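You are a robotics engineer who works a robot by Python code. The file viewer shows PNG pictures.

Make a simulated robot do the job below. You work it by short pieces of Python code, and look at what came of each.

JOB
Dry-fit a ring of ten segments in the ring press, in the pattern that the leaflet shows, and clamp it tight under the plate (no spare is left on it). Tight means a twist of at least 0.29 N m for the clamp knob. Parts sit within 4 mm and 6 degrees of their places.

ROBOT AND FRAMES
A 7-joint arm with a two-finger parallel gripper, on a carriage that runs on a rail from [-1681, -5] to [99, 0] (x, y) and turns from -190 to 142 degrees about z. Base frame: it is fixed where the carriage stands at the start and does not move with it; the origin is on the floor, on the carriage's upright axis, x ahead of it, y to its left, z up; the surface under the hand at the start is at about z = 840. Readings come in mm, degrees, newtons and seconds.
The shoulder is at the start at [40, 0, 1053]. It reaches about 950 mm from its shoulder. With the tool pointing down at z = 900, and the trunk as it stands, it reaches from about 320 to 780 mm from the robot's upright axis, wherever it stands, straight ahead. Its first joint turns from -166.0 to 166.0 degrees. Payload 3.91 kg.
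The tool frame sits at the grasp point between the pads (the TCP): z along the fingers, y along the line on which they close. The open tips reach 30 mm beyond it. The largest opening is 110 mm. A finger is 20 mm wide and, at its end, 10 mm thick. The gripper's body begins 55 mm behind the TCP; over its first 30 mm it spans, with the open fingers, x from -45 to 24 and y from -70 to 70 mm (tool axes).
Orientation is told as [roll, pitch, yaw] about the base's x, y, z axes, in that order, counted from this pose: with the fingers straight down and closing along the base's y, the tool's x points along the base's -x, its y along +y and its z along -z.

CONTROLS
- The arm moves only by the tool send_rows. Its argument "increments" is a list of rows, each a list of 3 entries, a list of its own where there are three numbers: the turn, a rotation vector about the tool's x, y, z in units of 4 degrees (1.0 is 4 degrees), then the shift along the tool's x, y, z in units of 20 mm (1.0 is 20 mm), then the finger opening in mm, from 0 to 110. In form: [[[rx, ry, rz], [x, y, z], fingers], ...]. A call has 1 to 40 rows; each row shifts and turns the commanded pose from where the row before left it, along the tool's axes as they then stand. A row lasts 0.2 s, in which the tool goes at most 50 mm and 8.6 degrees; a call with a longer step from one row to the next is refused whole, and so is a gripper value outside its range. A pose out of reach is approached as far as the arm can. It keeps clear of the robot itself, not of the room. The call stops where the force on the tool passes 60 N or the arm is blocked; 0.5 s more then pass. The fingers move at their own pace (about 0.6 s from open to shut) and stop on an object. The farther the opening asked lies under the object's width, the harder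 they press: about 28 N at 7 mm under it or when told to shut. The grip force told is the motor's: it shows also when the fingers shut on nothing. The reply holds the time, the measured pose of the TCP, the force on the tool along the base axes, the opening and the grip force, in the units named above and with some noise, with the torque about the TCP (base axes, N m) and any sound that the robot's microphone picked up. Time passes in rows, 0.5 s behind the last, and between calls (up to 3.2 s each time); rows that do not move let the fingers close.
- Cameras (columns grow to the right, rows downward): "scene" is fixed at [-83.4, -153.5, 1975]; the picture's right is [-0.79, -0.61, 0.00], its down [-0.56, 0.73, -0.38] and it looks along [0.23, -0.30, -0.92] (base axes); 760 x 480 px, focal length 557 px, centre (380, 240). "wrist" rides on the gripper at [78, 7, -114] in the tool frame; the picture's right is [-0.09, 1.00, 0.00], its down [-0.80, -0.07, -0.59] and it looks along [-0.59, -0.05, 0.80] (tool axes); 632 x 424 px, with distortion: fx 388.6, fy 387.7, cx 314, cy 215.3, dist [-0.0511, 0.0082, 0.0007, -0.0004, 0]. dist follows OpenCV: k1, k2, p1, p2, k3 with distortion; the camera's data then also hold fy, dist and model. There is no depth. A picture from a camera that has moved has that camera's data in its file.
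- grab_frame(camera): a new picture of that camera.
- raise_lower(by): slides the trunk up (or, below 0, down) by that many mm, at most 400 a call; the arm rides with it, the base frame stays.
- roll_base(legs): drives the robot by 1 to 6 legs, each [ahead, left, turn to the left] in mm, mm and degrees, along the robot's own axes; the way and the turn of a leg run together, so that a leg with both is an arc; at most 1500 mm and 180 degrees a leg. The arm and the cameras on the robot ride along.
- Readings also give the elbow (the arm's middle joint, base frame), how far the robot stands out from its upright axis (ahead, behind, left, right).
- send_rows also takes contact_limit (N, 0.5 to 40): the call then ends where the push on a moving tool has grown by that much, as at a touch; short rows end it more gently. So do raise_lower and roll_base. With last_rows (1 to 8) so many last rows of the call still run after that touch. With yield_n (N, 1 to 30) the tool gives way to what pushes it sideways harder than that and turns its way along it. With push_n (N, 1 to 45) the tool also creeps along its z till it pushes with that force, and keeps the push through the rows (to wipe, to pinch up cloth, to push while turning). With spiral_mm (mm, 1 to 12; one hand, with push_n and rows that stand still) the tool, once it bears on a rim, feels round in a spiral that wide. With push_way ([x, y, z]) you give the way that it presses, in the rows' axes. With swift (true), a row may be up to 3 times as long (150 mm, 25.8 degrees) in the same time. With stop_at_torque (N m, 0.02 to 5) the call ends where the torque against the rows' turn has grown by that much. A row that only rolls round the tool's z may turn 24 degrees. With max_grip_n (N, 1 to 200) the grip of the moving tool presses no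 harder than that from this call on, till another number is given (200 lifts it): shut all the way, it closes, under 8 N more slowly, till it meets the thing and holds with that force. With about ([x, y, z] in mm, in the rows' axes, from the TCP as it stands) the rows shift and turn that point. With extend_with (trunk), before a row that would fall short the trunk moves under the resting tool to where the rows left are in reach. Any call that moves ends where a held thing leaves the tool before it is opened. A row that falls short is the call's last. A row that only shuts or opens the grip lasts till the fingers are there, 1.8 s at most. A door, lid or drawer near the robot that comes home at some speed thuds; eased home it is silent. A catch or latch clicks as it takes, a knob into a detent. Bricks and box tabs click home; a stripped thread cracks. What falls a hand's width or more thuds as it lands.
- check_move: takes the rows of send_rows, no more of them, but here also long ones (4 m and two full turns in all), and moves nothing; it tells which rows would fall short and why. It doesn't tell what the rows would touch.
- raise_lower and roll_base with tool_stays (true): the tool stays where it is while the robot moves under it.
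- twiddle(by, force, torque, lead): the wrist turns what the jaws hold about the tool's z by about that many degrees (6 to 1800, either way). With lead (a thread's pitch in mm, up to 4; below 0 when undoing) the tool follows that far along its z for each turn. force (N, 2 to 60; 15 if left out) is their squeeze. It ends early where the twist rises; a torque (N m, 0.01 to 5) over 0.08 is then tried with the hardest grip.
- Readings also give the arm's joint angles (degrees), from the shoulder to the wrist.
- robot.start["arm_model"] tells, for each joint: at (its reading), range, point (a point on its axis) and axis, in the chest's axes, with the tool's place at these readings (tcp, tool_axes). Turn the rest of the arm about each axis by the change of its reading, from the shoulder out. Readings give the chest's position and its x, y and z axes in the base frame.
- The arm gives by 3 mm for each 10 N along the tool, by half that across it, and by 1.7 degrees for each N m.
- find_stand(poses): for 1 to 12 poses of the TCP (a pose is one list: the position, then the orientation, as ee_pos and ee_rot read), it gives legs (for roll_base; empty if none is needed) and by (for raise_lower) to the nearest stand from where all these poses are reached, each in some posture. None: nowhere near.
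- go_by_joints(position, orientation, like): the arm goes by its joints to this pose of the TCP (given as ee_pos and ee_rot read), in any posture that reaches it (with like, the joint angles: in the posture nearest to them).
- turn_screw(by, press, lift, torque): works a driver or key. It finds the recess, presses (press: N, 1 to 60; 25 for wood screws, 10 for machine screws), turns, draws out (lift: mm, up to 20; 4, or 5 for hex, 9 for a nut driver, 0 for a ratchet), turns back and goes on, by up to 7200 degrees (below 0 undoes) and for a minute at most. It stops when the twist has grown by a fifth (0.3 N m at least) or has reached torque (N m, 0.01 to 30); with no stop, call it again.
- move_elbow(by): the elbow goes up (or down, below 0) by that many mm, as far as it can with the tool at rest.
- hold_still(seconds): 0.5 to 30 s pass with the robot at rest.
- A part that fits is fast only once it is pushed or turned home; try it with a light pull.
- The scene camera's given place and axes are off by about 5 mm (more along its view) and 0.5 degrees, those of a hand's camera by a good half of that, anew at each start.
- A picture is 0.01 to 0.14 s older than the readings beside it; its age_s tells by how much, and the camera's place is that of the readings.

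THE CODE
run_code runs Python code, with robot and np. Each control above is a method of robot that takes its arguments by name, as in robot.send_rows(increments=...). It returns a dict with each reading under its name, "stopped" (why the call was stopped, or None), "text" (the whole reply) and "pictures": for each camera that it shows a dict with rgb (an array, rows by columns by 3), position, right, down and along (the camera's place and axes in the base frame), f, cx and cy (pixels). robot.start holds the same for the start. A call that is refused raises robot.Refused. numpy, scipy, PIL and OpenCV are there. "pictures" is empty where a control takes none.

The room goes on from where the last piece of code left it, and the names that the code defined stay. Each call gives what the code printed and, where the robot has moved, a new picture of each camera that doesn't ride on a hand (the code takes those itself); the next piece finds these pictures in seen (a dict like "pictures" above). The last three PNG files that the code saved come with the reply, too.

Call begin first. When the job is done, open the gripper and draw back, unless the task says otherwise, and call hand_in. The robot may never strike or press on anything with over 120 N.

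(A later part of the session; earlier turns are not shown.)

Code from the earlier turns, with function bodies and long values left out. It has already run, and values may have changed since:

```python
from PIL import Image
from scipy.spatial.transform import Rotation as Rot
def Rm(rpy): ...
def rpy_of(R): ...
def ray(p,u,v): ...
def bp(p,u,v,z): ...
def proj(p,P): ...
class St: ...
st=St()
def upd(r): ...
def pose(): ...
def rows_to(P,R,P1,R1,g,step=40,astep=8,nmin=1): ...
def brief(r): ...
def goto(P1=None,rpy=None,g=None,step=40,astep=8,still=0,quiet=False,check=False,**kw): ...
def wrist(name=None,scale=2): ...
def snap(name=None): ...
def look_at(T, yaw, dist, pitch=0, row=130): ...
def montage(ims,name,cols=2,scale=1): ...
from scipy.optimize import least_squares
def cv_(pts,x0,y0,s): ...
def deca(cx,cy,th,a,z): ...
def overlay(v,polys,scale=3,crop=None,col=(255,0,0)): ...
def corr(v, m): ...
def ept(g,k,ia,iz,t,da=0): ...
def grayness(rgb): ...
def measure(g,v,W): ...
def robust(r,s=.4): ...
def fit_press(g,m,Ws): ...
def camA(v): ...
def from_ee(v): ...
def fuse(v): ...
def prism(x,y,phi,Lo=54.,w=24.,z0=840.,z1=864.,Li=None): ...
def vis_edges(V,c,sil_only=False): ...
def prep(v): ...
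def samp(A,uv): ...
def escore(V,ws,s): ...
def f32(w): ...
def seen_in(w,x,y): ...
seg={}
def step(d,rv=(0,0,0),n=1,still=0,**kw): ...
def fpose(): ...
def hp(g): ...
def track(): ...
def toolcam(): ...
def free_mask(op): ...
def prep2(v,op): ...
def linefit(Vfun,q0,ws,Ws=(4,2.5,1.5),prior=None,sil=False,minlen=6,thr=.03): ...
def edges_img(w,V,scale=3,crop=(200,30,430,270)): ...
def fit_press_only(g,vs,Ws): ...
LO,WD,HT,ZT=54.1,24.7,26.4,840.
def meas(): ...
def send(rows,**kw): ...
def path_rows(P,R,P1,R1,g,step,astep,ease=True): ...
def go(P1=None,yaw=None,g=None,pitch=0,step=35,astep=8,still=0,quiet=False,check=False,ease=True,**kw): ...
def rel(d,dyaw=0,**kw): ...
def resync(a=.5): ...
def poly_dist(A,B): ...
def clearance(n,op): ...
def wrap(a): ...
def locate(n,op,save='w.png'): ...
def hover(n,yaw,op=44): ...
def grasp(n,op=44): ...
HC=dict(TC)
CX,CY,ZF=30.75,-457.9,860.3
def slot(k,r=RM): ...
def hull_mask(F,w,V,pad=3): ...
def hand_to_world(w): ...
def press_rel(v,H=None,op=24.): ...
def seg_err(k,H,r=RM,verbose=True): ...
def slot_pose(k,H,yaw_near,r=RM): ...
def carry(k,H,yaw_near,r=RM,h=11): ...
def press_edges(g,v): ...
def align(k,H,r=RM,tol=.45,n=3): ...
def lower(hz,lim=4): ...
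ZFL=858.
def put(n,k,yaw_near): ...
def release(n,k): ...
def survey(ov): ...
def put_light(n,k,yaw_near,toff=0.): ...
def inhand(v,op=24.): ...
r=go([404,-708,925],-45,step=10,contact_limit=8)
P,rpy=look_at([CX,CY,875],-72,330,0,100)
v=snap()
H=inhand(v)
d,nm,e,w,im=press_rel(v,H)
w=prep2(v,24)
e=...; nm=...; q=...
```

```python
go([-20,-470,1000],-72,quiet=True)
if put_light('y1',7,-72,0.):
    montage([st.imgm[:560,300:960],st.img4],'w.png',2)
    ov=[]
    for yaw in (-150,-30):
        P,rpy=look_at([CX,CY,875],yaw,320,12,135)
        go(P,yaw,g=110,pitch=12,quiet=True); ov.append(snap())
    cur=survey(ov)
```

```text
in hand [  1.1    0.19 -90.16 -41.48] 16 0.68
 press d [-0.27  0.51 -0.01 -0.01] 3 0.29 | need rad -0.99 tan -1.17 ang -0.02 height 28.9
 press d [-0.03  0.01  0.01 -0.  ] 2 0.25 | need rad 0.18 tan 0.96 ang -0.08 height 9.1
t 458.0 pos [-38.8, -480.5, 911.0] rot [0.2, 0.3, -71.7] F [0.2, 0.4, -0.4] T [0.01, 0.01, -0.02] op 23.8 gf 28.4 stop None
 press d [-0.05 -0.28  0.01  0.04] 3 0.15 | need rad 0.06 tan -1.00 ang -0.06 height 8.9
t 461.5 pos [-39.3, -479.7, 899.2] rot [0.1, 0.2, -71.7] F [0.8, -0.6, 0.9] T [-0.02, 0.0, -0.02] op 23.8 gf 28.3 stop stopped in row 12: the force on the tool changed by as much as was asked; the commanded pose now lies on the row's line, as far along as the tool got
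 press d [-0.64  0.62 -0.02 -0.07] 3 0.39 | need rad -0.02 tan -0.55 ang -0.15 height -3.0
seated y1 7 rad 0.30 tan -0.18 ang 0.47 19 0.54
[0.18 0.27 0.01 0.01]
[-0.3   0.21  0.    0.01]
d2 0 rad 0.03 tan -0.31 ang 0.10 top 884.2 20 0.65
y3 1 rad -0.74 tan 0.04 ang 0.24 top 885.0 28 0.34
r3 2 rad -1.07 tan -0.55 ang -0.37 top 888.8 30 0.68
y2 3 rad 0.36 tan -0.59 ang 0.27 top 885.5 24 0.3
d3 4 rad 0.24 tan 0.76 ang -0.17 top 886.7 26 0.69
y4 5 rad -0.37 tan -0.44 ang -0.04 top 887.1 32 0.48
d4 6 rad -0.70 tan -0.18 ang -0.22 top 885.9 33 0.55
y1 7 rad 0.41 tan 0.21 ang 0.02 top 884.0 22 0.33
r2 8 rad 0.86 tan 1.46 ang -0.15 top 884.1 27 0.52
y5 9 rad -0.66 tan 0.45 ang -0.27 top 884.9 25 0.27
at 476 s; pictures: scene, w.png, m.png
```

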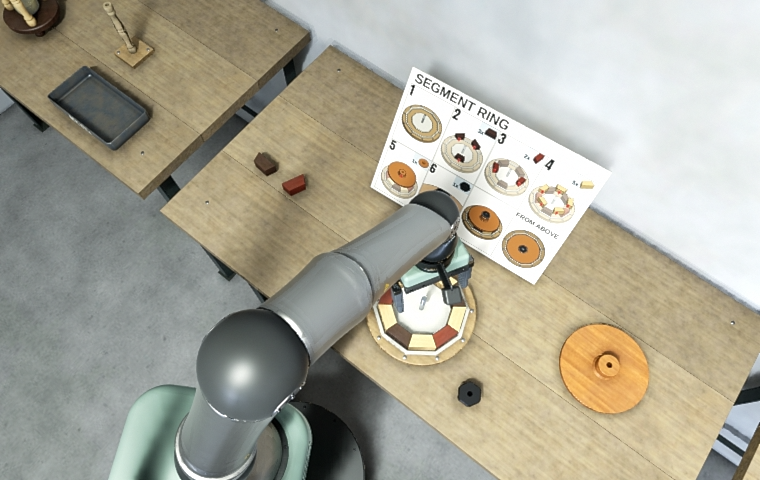

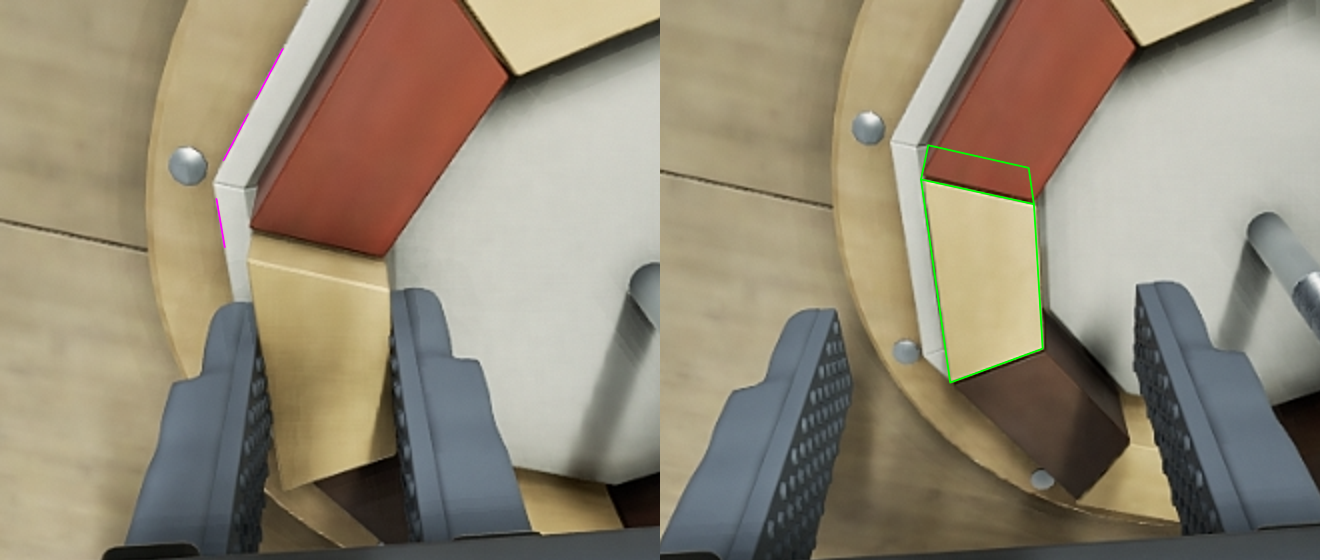

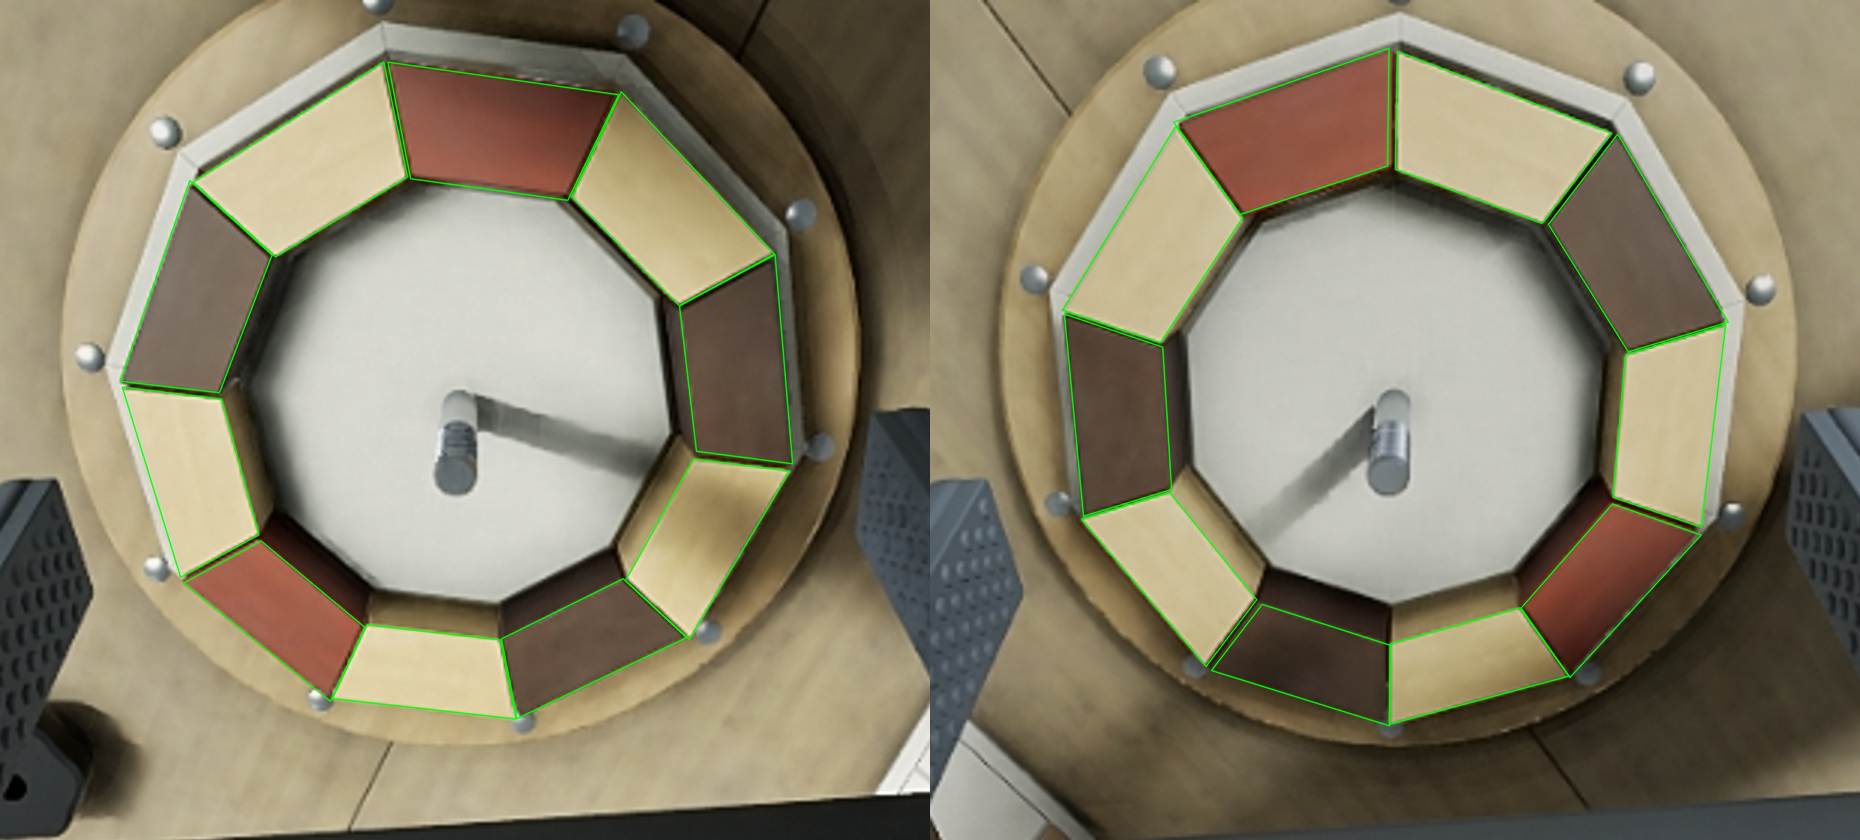

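```python
go([60,-430,1100],-90,quiet=True)
r=upd(robot.roll_base(legs=[[0,0,60.4],[-170,0,0]],tool_stays=True,contact_limit=15)); brief(r); print(r['robot x, y, heading'],r['joint angles'])
st.cP,st.cR=meas()
go([60,-430,1100],-180,quiet=True); resync(.7)
P,rpy=look_at([CX,CY,875],-180,290,-30,135); print(P, go(P,-180,pitch=-30,check=True))
go(P,-180,pitch=-30); vo=snap()
Image.fromarray(vo['rgb'][20:280,130:500]).resize((1480,1040),Image.BICUBIC).save('w.png')
go([100,-450,1080],-180,quiet=True)
```

```text
t 491.1 pos [58.0, -430.2, 1100.2] rot [0.0, -0.3, -90.1] F [-0.2, 0.3, 0.1] T [-0.01, -0.02, -0.01] op 110.2 gf 0.0 stop None
[-79.4, -0.4, -0.4] [78.9, 11.5, 1.8, 110.2, -0.5, 58.0, 13.0]
[ 142.57 -461.74  982.94] every row is in reach
t 496.8 pos [143.5, -461.3, 984.2] rot [-0.1, -29.8, -179.9] F [0.0, 0.2, 0.1] T [0.01, 0.0, 0.02] op 110.2 gf 0.1 stop None
at 499 s; pictures: scene, w.png
```

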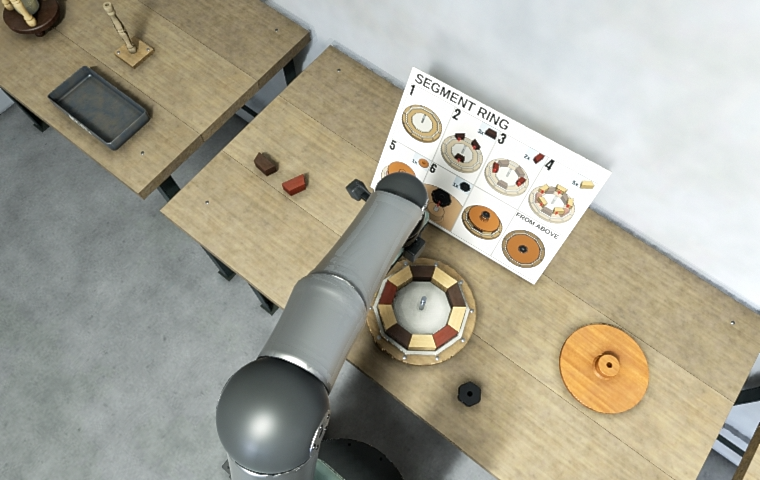

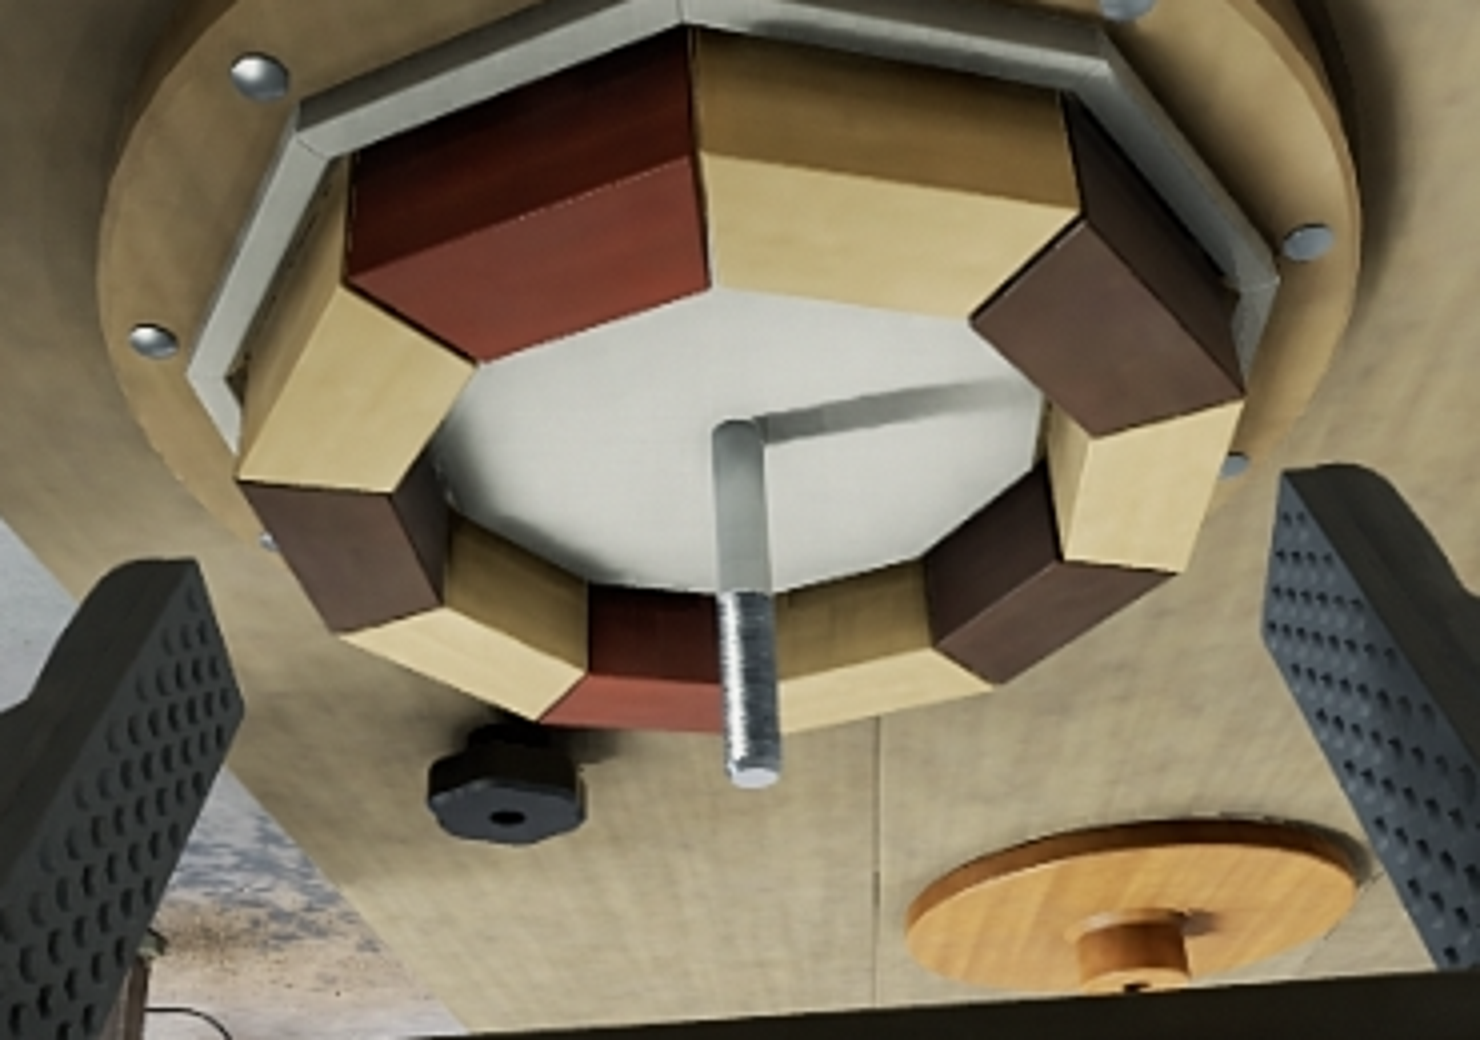

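```python
pv=[];kv=[]
go([-150,-450,1060],-150,quiet=True); resync()
for T,L,yaw,dist,pitch in [([-330,-582,865],pv,-150,300,-15),([-330,-582,865],pv,-60,250,0),([-330,-582,865],pv,-150,230,10),([-143,-375,860],kv,-180,230,-20),([-143,-375,860],kv,-90,210,10),([-143,-375,860],kv,0,210,0)]:
    P,rpy=look_at(T,yaw,dist,pitch,120)
    c=go(P,yaw,pitch=pitch,check=True); print(P,c)
    assert P[2]>930 and 'every' in c
    go([st.cP[0],st.cP[1],max(st.cP[2],1000)],quiet=True); go([P[0],P[1],max(P[2],1000)],yaw,pitch=pitch,quiet=True)
    go(P,yaw,pitch=pitch,quiet=True); resync(); L.append(snap())
go([st.cP[0],st.cP[1],1020],quiet=True)
montage([v['rgb'][0:260,160:470] for v in pv],'m.png',3,2)
montage([v['rgb'][40:200,234:394] for v in kv],'m2.png',3,4)
```

```text
[-260.89 -545.94 1012.78] every row is in reach
[-337.52 -565.77  981.75] every row is in reach
[-335.67 -586.33  963.56] every row is in reach
[ -99.85 -375.92  948.89] every row is in reach
[-142.77 -386.42  939.05] every row is in reach
[-145.48 -374.77  939.83] every row is in reach
at 539 s; pictures: scene, m.png, m2.png
```

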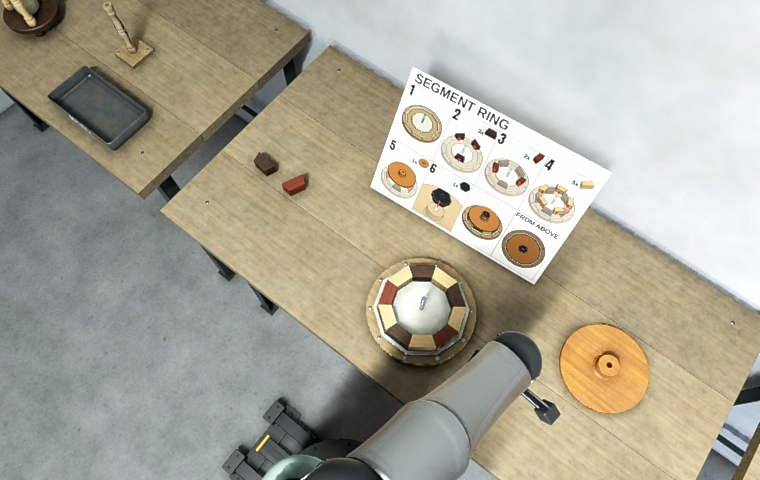

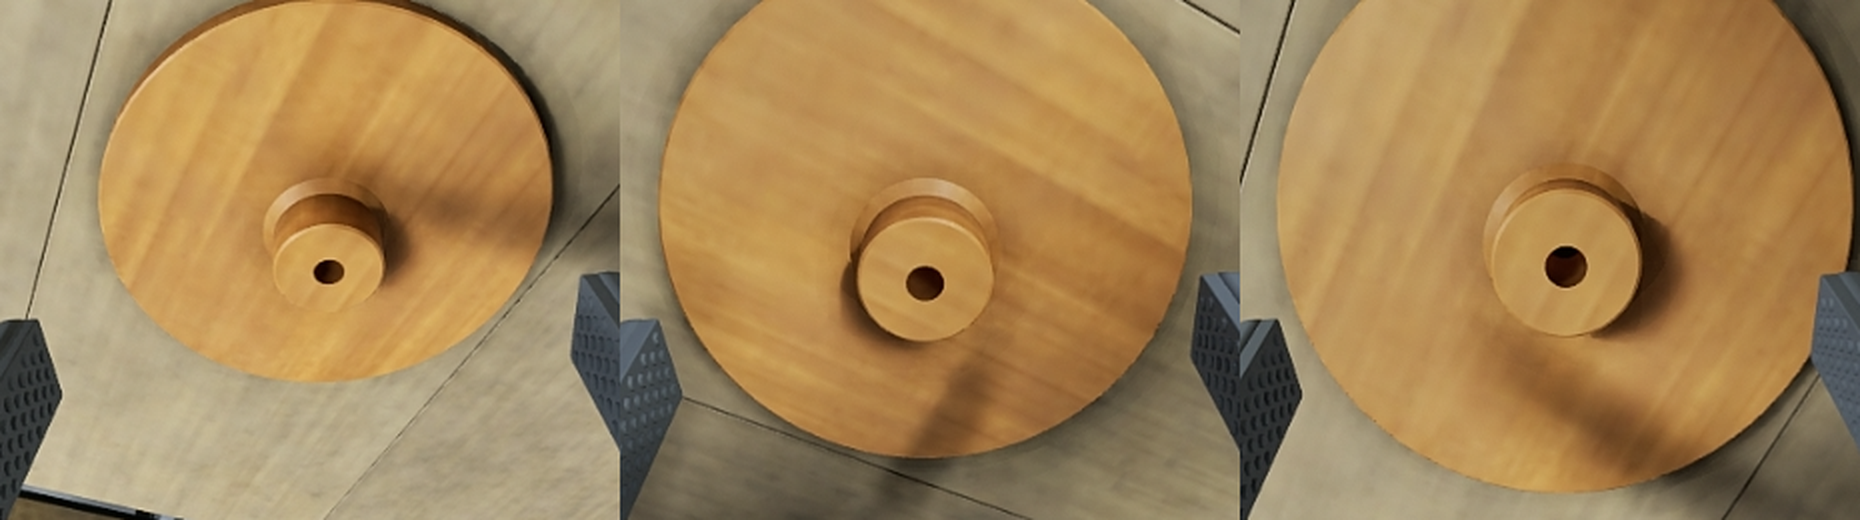

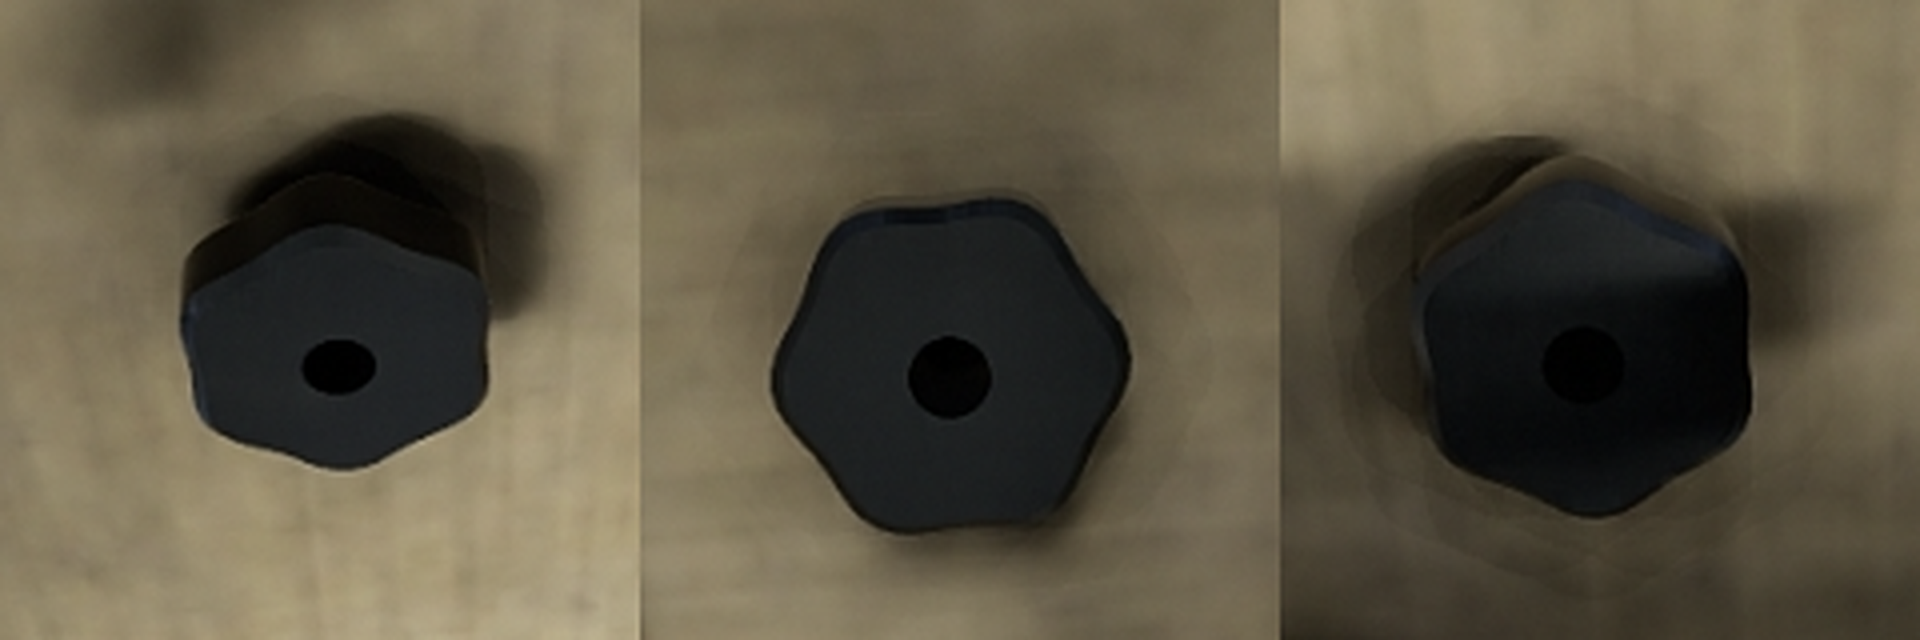

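```python
def tri(ws,uvs):
    f=least_squares(lambda X:np.concatenate([proj(w,X)[0]-uv for w,uv in zip(ws,uvs)]),bp(ws[0],*uvs[0],870)); return f.x,f.fun
def circle(c,r,z,n=48): a=np.linspace(0,2*np.pi,n,endpoint=False); return np.c_[c[0]+r*np.cos(a),c[1]+r*np.sin(a),np.full(n,z)]
pw=[fuse(v) for v in pv]; kw_=[fuse(v) for v in kv]
PL,e=tri(pw,cv_([(329,271.5),(925-620,283.5),(1566-1240,266.5)],160,0,2)); print('plate hole',PL,e)
KN,e=tri(kw_,cv_([(339,367),(950-640,377),(1584-1280,364)],234,40,4)); print('knob hole',KN,e)
def rad(w,uv,c,z): return np.linalg.norm(bp(w,*uv,z)[:2]-c[:2])
print('hole r',[rad(pw[2],uv,PL,PL[2]) for uv in cv_([(1544.5-1240,267),(1587.5-1240,267)],160,0,2)])
print('boss r',[rad(pw[2],uv,PL,PL[2]-1) for uv in cv_([(1490-1240,262),(1642-1240,262)],160,0,2)])
for z in (848,850,852,854): print(z,'plate r',[round(rad(pw[1],uv,PL,z),1) for uv in cv_([(660-620,205),(1192-620,205),(925-620,458)],160,0,2)],[round(rad(pw[0],uv,PL,z),1) for uv in cv_([(99,190),(552,190),(328,381)],160,0,2)])
print('knob hole r',[rad(kw_[1],uv,KN,KN[2]) for uv in cv_([(908-640,377),(992-640,377)],234,40,4)])
for uv in cv_([(770-640,380),(1131-640,357),(850-640,205),(1030-640,197),(885-640,530),(1055-640,518),(945-640,199),(960-640,524)],234,40,4):
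    X=bp(kw_[1],*uv,KN[2]-2)[:2]-KN[:2]; print(np.linalg.norm(X).round(1),np.degrees(np.arctan2(X[1],X[0])).round(1))
wo=fuse(vo)
ST,e=tri([wo,fuse(ov[0]),fuse(ov[1])],[cv_([(753,776)],130,20,4)[0],cv_([(455,475)],160,0,3)[0],cv_([(1389-930,475)],160,0,3)[0]]); print('stud',ST,e)
for uv in cv_([(717,597),(773,592)],130,20,4):
    d=ray(wo,*uv); t=(CX-wo['position'][0])/d[0]; print('thread start',wo['position']+t*d)
Image.fromarray(np.clip((vo['rgb'][190:240,225:285]/255.)**.5*255,0,255).astype(np.uint8)).resize((900,750),Image.BICUBIC).save('w.png')
montage([overlay(dict(w,rgb=(255*(w['rgb']/255.)**.5).astype(np.uint8)),[circle(KN,21,KN[2]),circle(KN,21,KN[2]-14),circle(KN,11,840)],4,(234,40,394,200),(0,255,0)) for w in kw_],'m2.png',3)
```

```text
plate hole [-327.96 -588.24  875.22] [ 0.39 -0.17  0.17  0.02 -0.3   0.26]
knob hole [-143.73 -377.77  863.5 ] [-0.25 -0.75 -1.06  0.86  0.62  0.59]
hole r [np.float64(5.757259740468971), np.float64(6.091117253802672)]
boss r [np.float64(20.857002005352097), np.float64(21.18997916672152)]
848 plate r [np.float64(88.1), np.float64(88.4), np.float64(90.1)] [np.float64(88.1), np.float64(87.5), np.float64(90.3)]
850 plate r [np.float64(87.5), np.float64(87.9), np.float64(88.5)] [np.float64(87.9), np.float64(87.0), np.float64(88.1)]
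852 plate r [np.float64(86.9), np.float64(87.3), np.float64(86.9)] [np.float64(87.6), np.float64(86.5), np.float64(85.9)]
854 plate r [np.float64(86.4), np.float64(86.8), np.float64(85.3)] [np.float64(87.4), np.float64(86.1), np.float64(83.8)]
knob hole r [np.float64(4.965979838772935), np.float64(6.070512231845572)]
23.4 175.9
24.5 1.1
25.1 113.3
25.4 59.9
23.3 -116.9
24.7 -58.3
22.8 84.8
20.8 -90.3
stud [  30.76 -457.36  933.83] [-0.02 -0.4  -0.26  0.83  0.48  0.5 ]
thread start [  30.75 -452.59  898.7 ]
thread start [  30.75 -462.6   898.54]
at 539 s; pictures: w.png, m2.png
```

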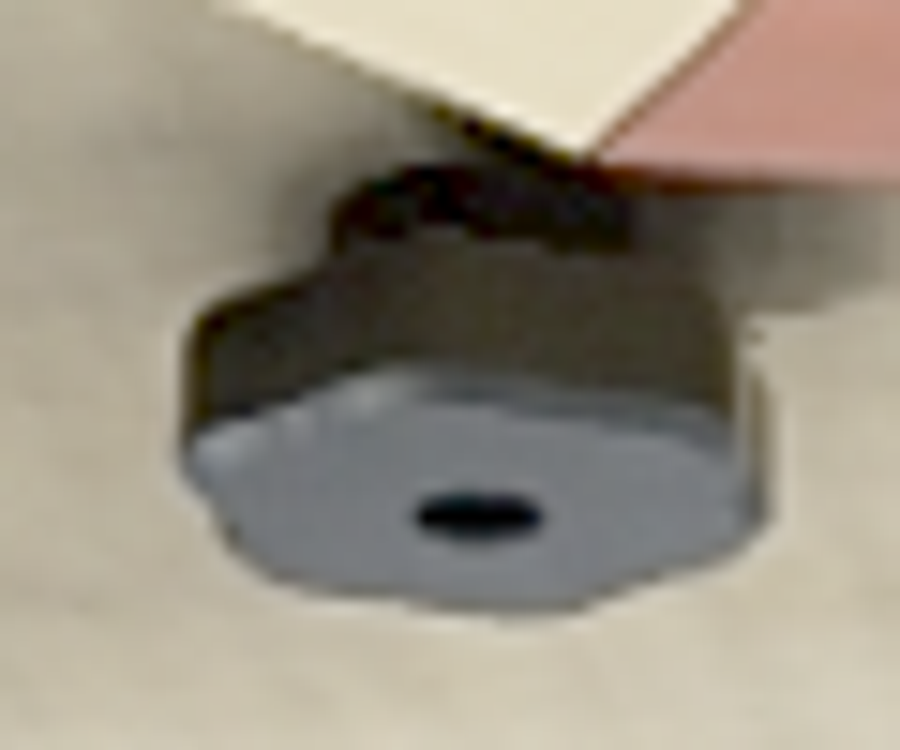

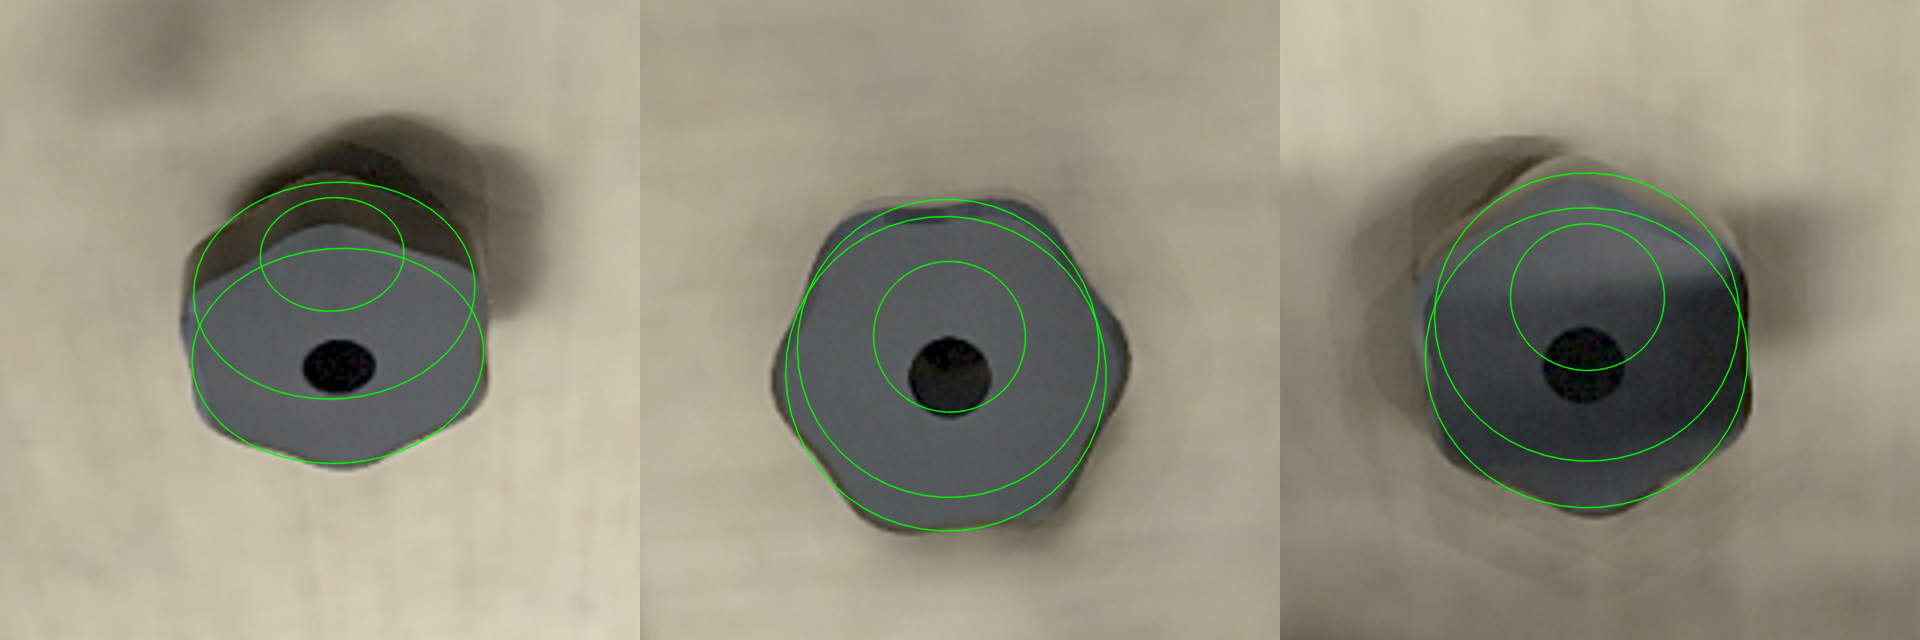

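```python
def circfit(w,c0,r0,z,W=4,free=None,fit_r=True,thr=.03):
    q=np.array([c0[0],c0[1],r0],float); gx,gy=w['G'][0.7]
    for Wi in (W,2.5):
        Cn=circle(q,q[2],z,36); uv=proj(w,Cn); n=proj(w,circle(q,q[2]+.5,z,36))-uv; n/=np.linalg.norm(n,axis=1,keepdims=True)
        s=np.arange(-Wi,Wi+.01,.25); M=[]
        for i in range(36):
            pts=uv[i]+s[:,None]*n[i]
            if samp(w['free'],pts).min()<.5: continue
            gr=np.linalg.norm(samp(gx,pts)*n[i,0]+samp(gy,pts)*n[i,1],axis=1); j=gr.argmax()
            if 0<j<len(s)-1 and gr[j]>thr:
                ww=np.clip(gr-.6*gr[j],0,None)*(abs(s-s[j])<1.6); M.append((i,uv[i]+(ww*s).sum()/ww.sum()*n[i]))
        I=[a[0] for a in M]; U=np.array([a[1] for a in M])
        f=least_squares(lambda q:np.r_[robust(((proj(w,circle(q,q[2],z,36))[I]-U)*n[I]).sum(1)),(q[2]-r0)*(.1 if fit_r else 20)],q); q=f.x
    return q,len(M),float(np.sqrt(np.mean(f.fun**2)))
go([-250,-500,1010],-90,g=70,quiet=True); go([PL[0],PL[1],1000],-90,quiet=True); resync()
go([PL[0],PL[1],925],-90,quiet=True); print(resync(),st.r['joint angles'])
w=prep2(snap(),70); q,n_,e=circfit(w,PL,5.9,PL[2],5); print(q,n_,e)
Image.fromarray(overlay(w,[circle(q,q[2],PL[2]),circle(q,21,PL[2])],3,(150,0,480,280),(0,255,0))).save('w.png')
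```

```text
(array([-0.25, -0.21, -0.71]), array([0.18, 0.  , 0.17])) [113.1, 54.5, -5.4, 67.4, 5.0, 58.4, -29.4]
[-328.49 -587.88    5.74] 36 0.07926137086596838
at 546 s; pictures: scene, w.png
```

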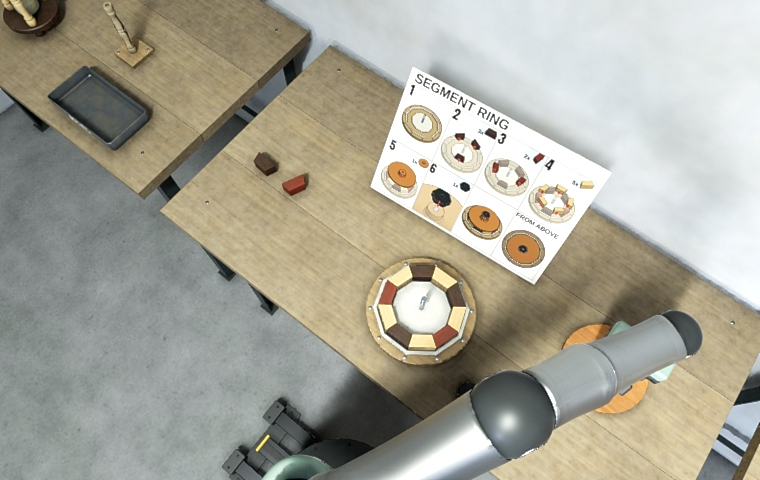

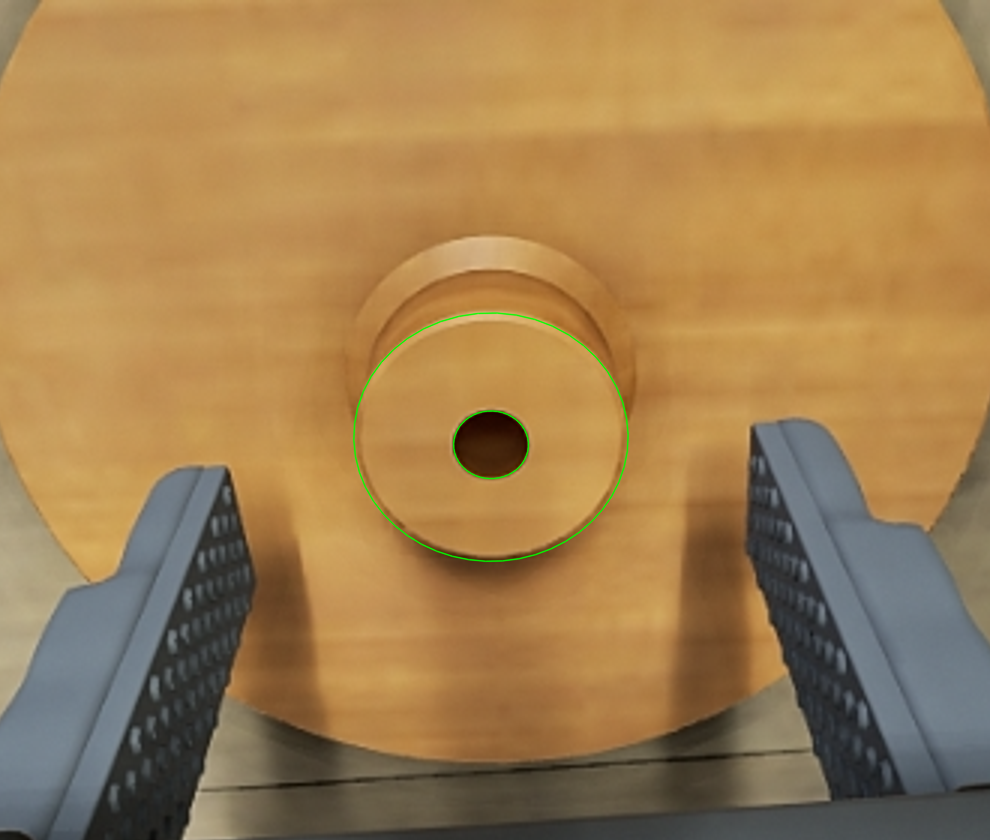

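```python
PL[:2]=(PL[:2]+q[:2])/2
go([PL[0],PL[1],906],-90,quiet=True); resync()
r=go([PL[0],PL[1],887],-90,step=4,contact_limit=6); assert not r['stopped']
st.grip=0; r=send([[[0,0,0],[0,0,0],0.]]*4); brief(r)
zgp=(meas()[0][2]+887)/2
def hole_in_hand(v,op,ztop,r0):
    w=prep2(v,op)
    for k_ in ('position','right','down','along'): w[k_]=HC[k_]
    q,n_,e=circfit(w,[0,0],r0,ztop,6); print('hole in hand',q,n_,e); return q,w
q0,_=hole_in_hand(snap(),42,PL[2]-zgp,5.8)
r=go([PL[0],PL[1],930],step=10); print(r['text'])
r=go([PL[0],PL[1],1010],step=20,quiet=True)
HP,w=hole_in_hand(snap(),42,PL[2]-zgp,5.8); brief(st.r)
Image.fromarray(overlay(w,[circle(HP,HP[2],PL[2]-zgp),circle(HP,87.5,850.5-zgp)],2,None,(0,255,0))).save('w.png')
```

```text
t 549.2 pos [-327.2, -588.1, 886.5] rot [0.2, -0.1, -90.5] F [-1.9, 0.8, 0.9] T [0.0, -0.03, 0.0] op 70.1 gf 0.0 stop None
t 550.4 pos [-327.3, -588.1, 886.6] rot [0.1, -0.1, -90.5] F [0.9, 1.7, 2.1] T [-0.08, 0.27, -0.09] op 41.4 gf 28.2 stop None
hole in hand [-0.59  0.2   5.79] 36 0.06123159386997437
t 552.8 pos [-327.8, -588.4, 929.9] rot [0.2, -0.1, -90.5] F [-0.2, 0.1, -2.7] T [-0.01, 0.0, 0.0] op 41.4 gf 28.0 stop None
t: 552.8
ee_pos: [-327.8, -588.4, 929.9]
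ee_rot: [0.2, -0.1, -90.5]
force: [-0.2, 0.1, -2.7]
torque: [-0.01, 0.0, 0.0]
opening: 41.4
grasp_force: 28.0
joint angles: [113.7, 53.9, -4.5, 67.7, 4.6, 58.5, -28.8]
elbow: [-172.5, -298.7, 1292.1]
joints allow a turn about the tool's z of: [230.0, -160.0]
trunk travel left (down, up): [-542.0, 48.0]
robot x, y, heading: [-79.5, -0.5, -0.4]
stands out: [387.0, 1815.0, 220.0, 645.0]
chest position: [-75.6, -0.9, 1097.8]
chest axes: [[1.0, -0.0062, 0.0], [0.0062, 1.0, 0.0001], [-0.0001, -0.0001, 1.0]]
hole in hand [-0.57  0.2   5.78] 36 0.06798015943801423
t 555.2 pos [-328.8, -588.8, 1010.3] rot [0.2, -0.1, -90.5] F [-0.3, 0.0, -2.2] T [0.01, 0.0, 0.03] op 41.4 gf 27.8 stop None
at 555 s; pictures: scene, w.png
```

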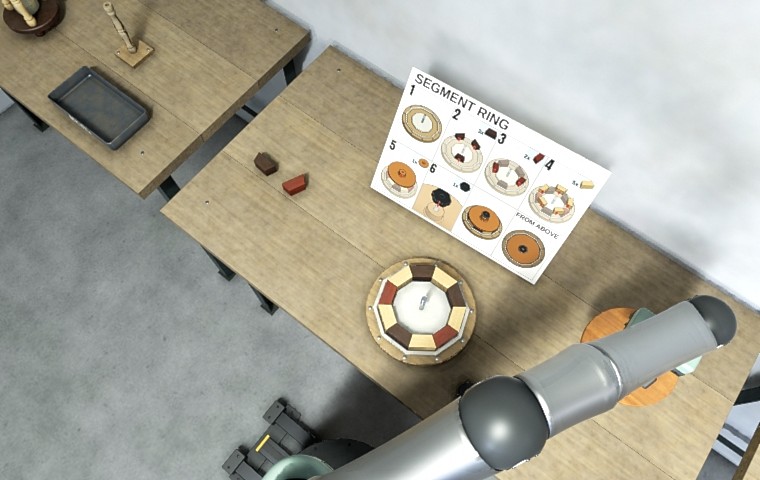

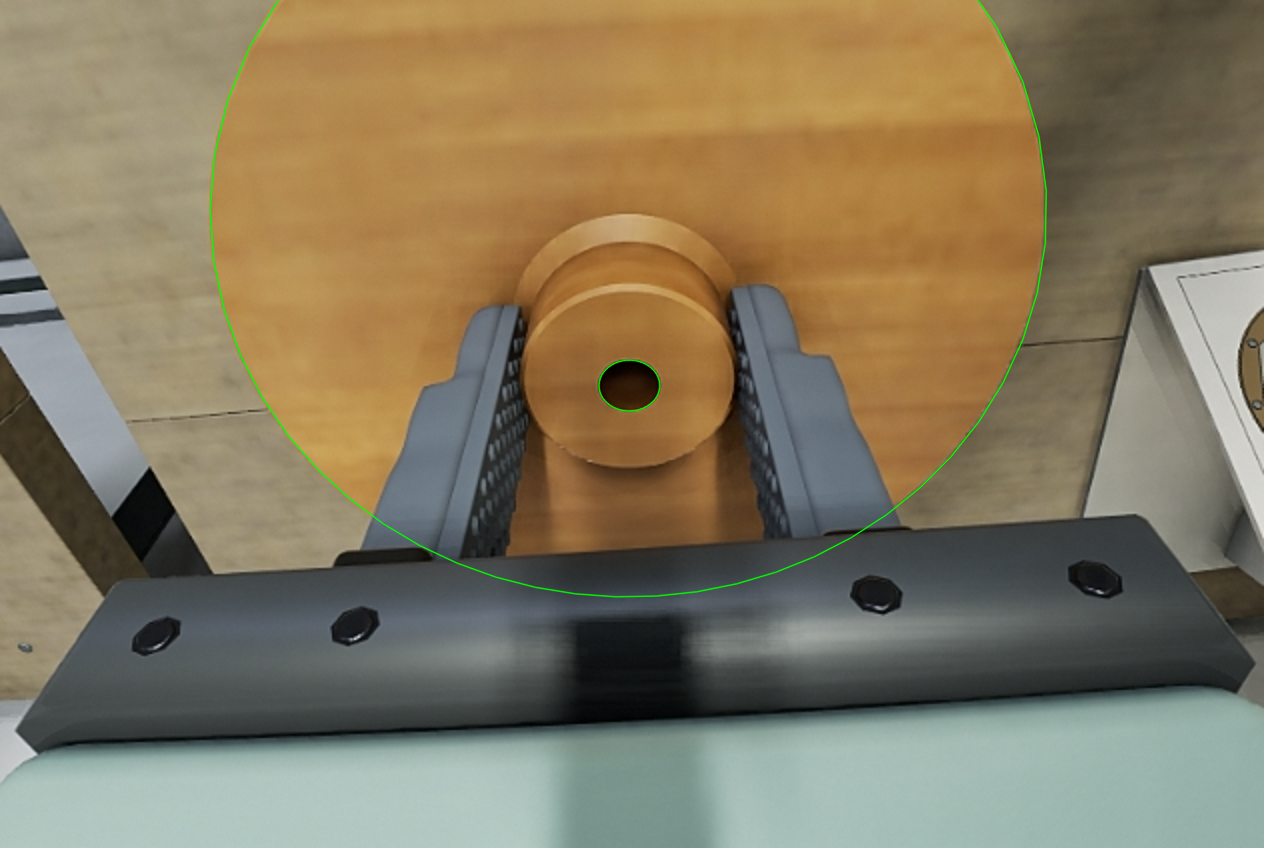

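```python
SX,SY=30.75,-457.75
def tcp_for(Hh,yaw): return np.array([SX,SY])-Rot.from_euler('z',yaw,degrees=True).as_matrix()[:2,:2]@Hh[:2]
T=tcp_for(HP,-90)
go([-200,-500,1010],-90,step=25,quiet=True); go([*T,1010],-90,step=25,quiet=True); print(resync())
def settle(T,zs,yaw):
    E=[]
    for z in zs:
        go([*T,z],yaw,step=3,quiet=True); P,R=meas(); E.append(np.r_[P-st.cP,np.degrees(Rot.from_matrix(R@st.cR.T).as_rotvec())])
    E=np.array(E); print(E); e=E.mean(0); st.cP=st.cP+e[:3]; st.cR=Rot.from_rotvec(np.radians(e[3:])).as_matrix()@st.cR
settle(T,(1001,998,995,992),-90)
settle(T,(989,987,985),-90)
r=go([*T,970],-90,step=1.2,ease=False,contact_limit=4); print(meas())
v=snap('w.png')
```

```text
(array([ 1.3 , -1.36, -0.29]), array([-0.2 , -0.32, -0.27]))
[[-0.85 -0.26 -1.12 -0.19  0.21  0.02]
 [-0.78 -0.06 -1.42 -0.15  0.17 -0.04]
 [-1.72 -0.46 -0.57 -0.07  0.19 -0.03]
 [-0.14 -1.13 -0.9  -0.2   0.2   0.  ]]
[[ 0.49 -0.3   0.7  -0.17  0.21 -0.06]
 [ 1.11 -0.65  0.99 -0.16  0.15 -0.03]
 [-0.07  0.12 -0.03 -0.18  0.25  0.02]]
t 568.5 pos [31.2, -458.2, 969.8] rot [0.1, 0.1, -90.0] F [0.7, -0.6, -1.9] T [-0.04, 0.0, 0.03] op 41.4 gf 27.9 stop None
(array([  31.7 , -457.67,  969.35]), array([[ 0.,  1.,  0.],
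       [ 1., -0.,  0.],
       [ 0.,  0., -1.]]))
at 569 s; pictures: scene, w.png
```

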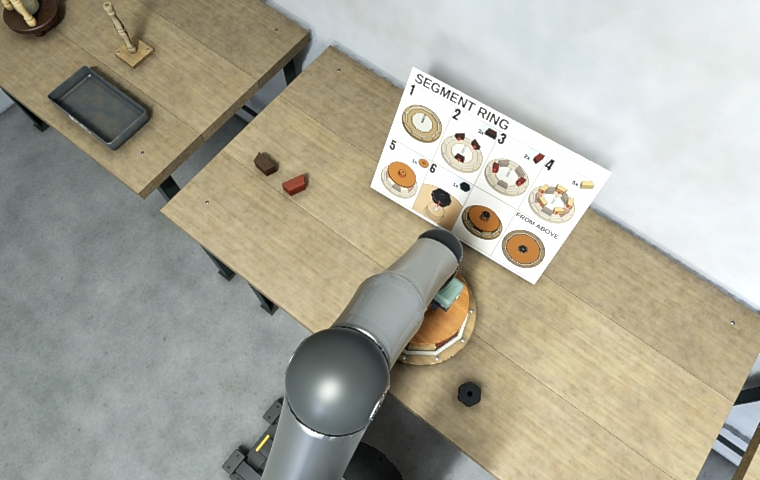

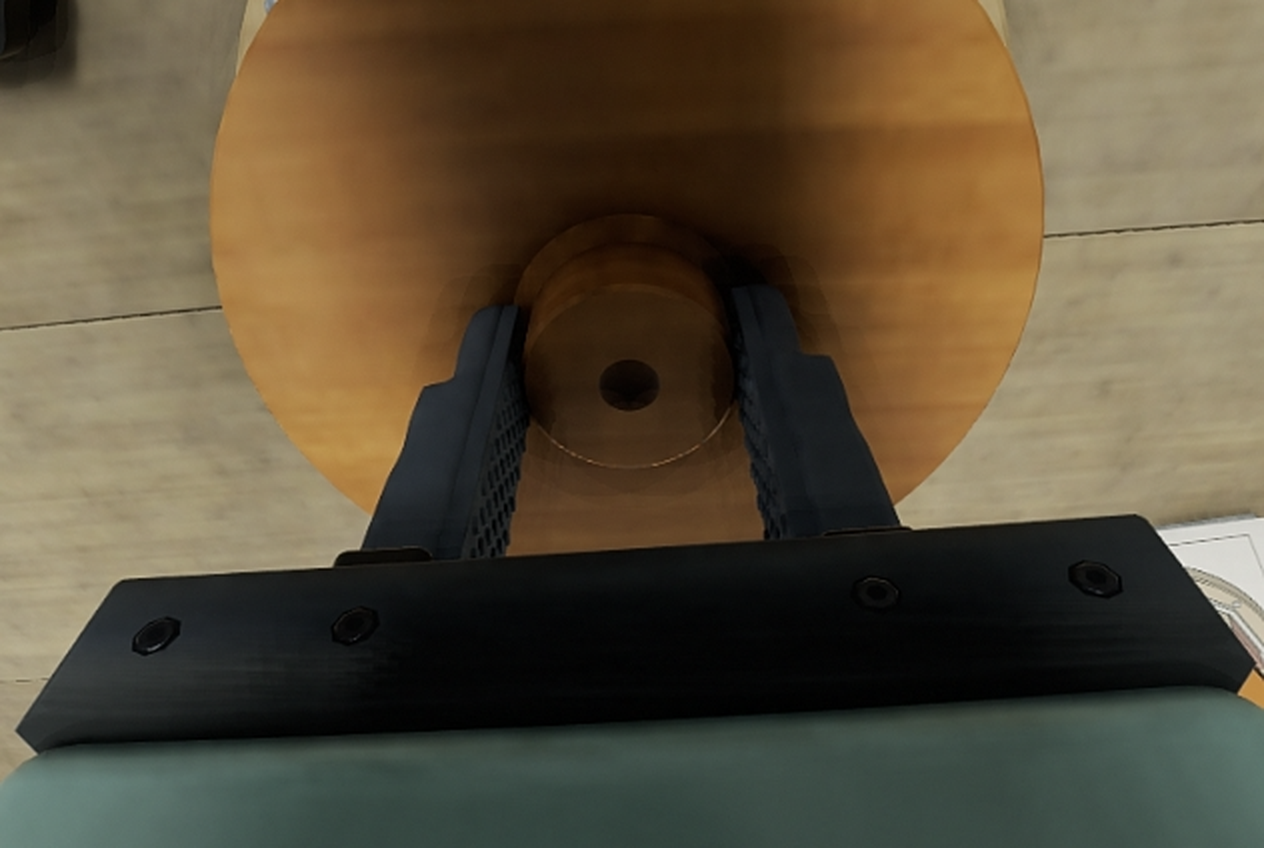

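```python
r=go([T[0]-.2,T[1],938],-90,step=2.5,ease=False,contact_limit=5)
if not r['stopped']: r=go([T[0]-.2,T[1],926],-90,step=1,ease=False,contact_limit=6)
print(meas()[0]); v=snap('w.png'); brief(st.r)
```

```text
t 572.1 pos [32.4, -458.2, 938.1] rot [0.1, 0.1, -90.0] F [-0.4, 0.3, -2.1] T [0.0, 0.02, 0.01] op 41.4 gf 28.2 stop None
t 574.4 pos [31.3, -458.7, 933.8] rot [0.1, 0.1, -90.0] F [-0.4, 0.1, -2.0] T [-0.01, -0.01, -0.04] op 41.4 gf 27.9 stop stopped in row 9: the force on the tool changed by as much as was asked; the commanded pose now lies on the row's line, as far along as the tool got
[  31.55 -458.61  933.02]
t 574.9 pos [30.7, -457.7, 933.1] rot [0.1, 0.0, -90.0] F [0.1, -2.0, -1.1] T [-0.07, 0.0, -0.01] op 41.4 gf 28.3 stop None
at 575 s; pictures: scene, w.png
```

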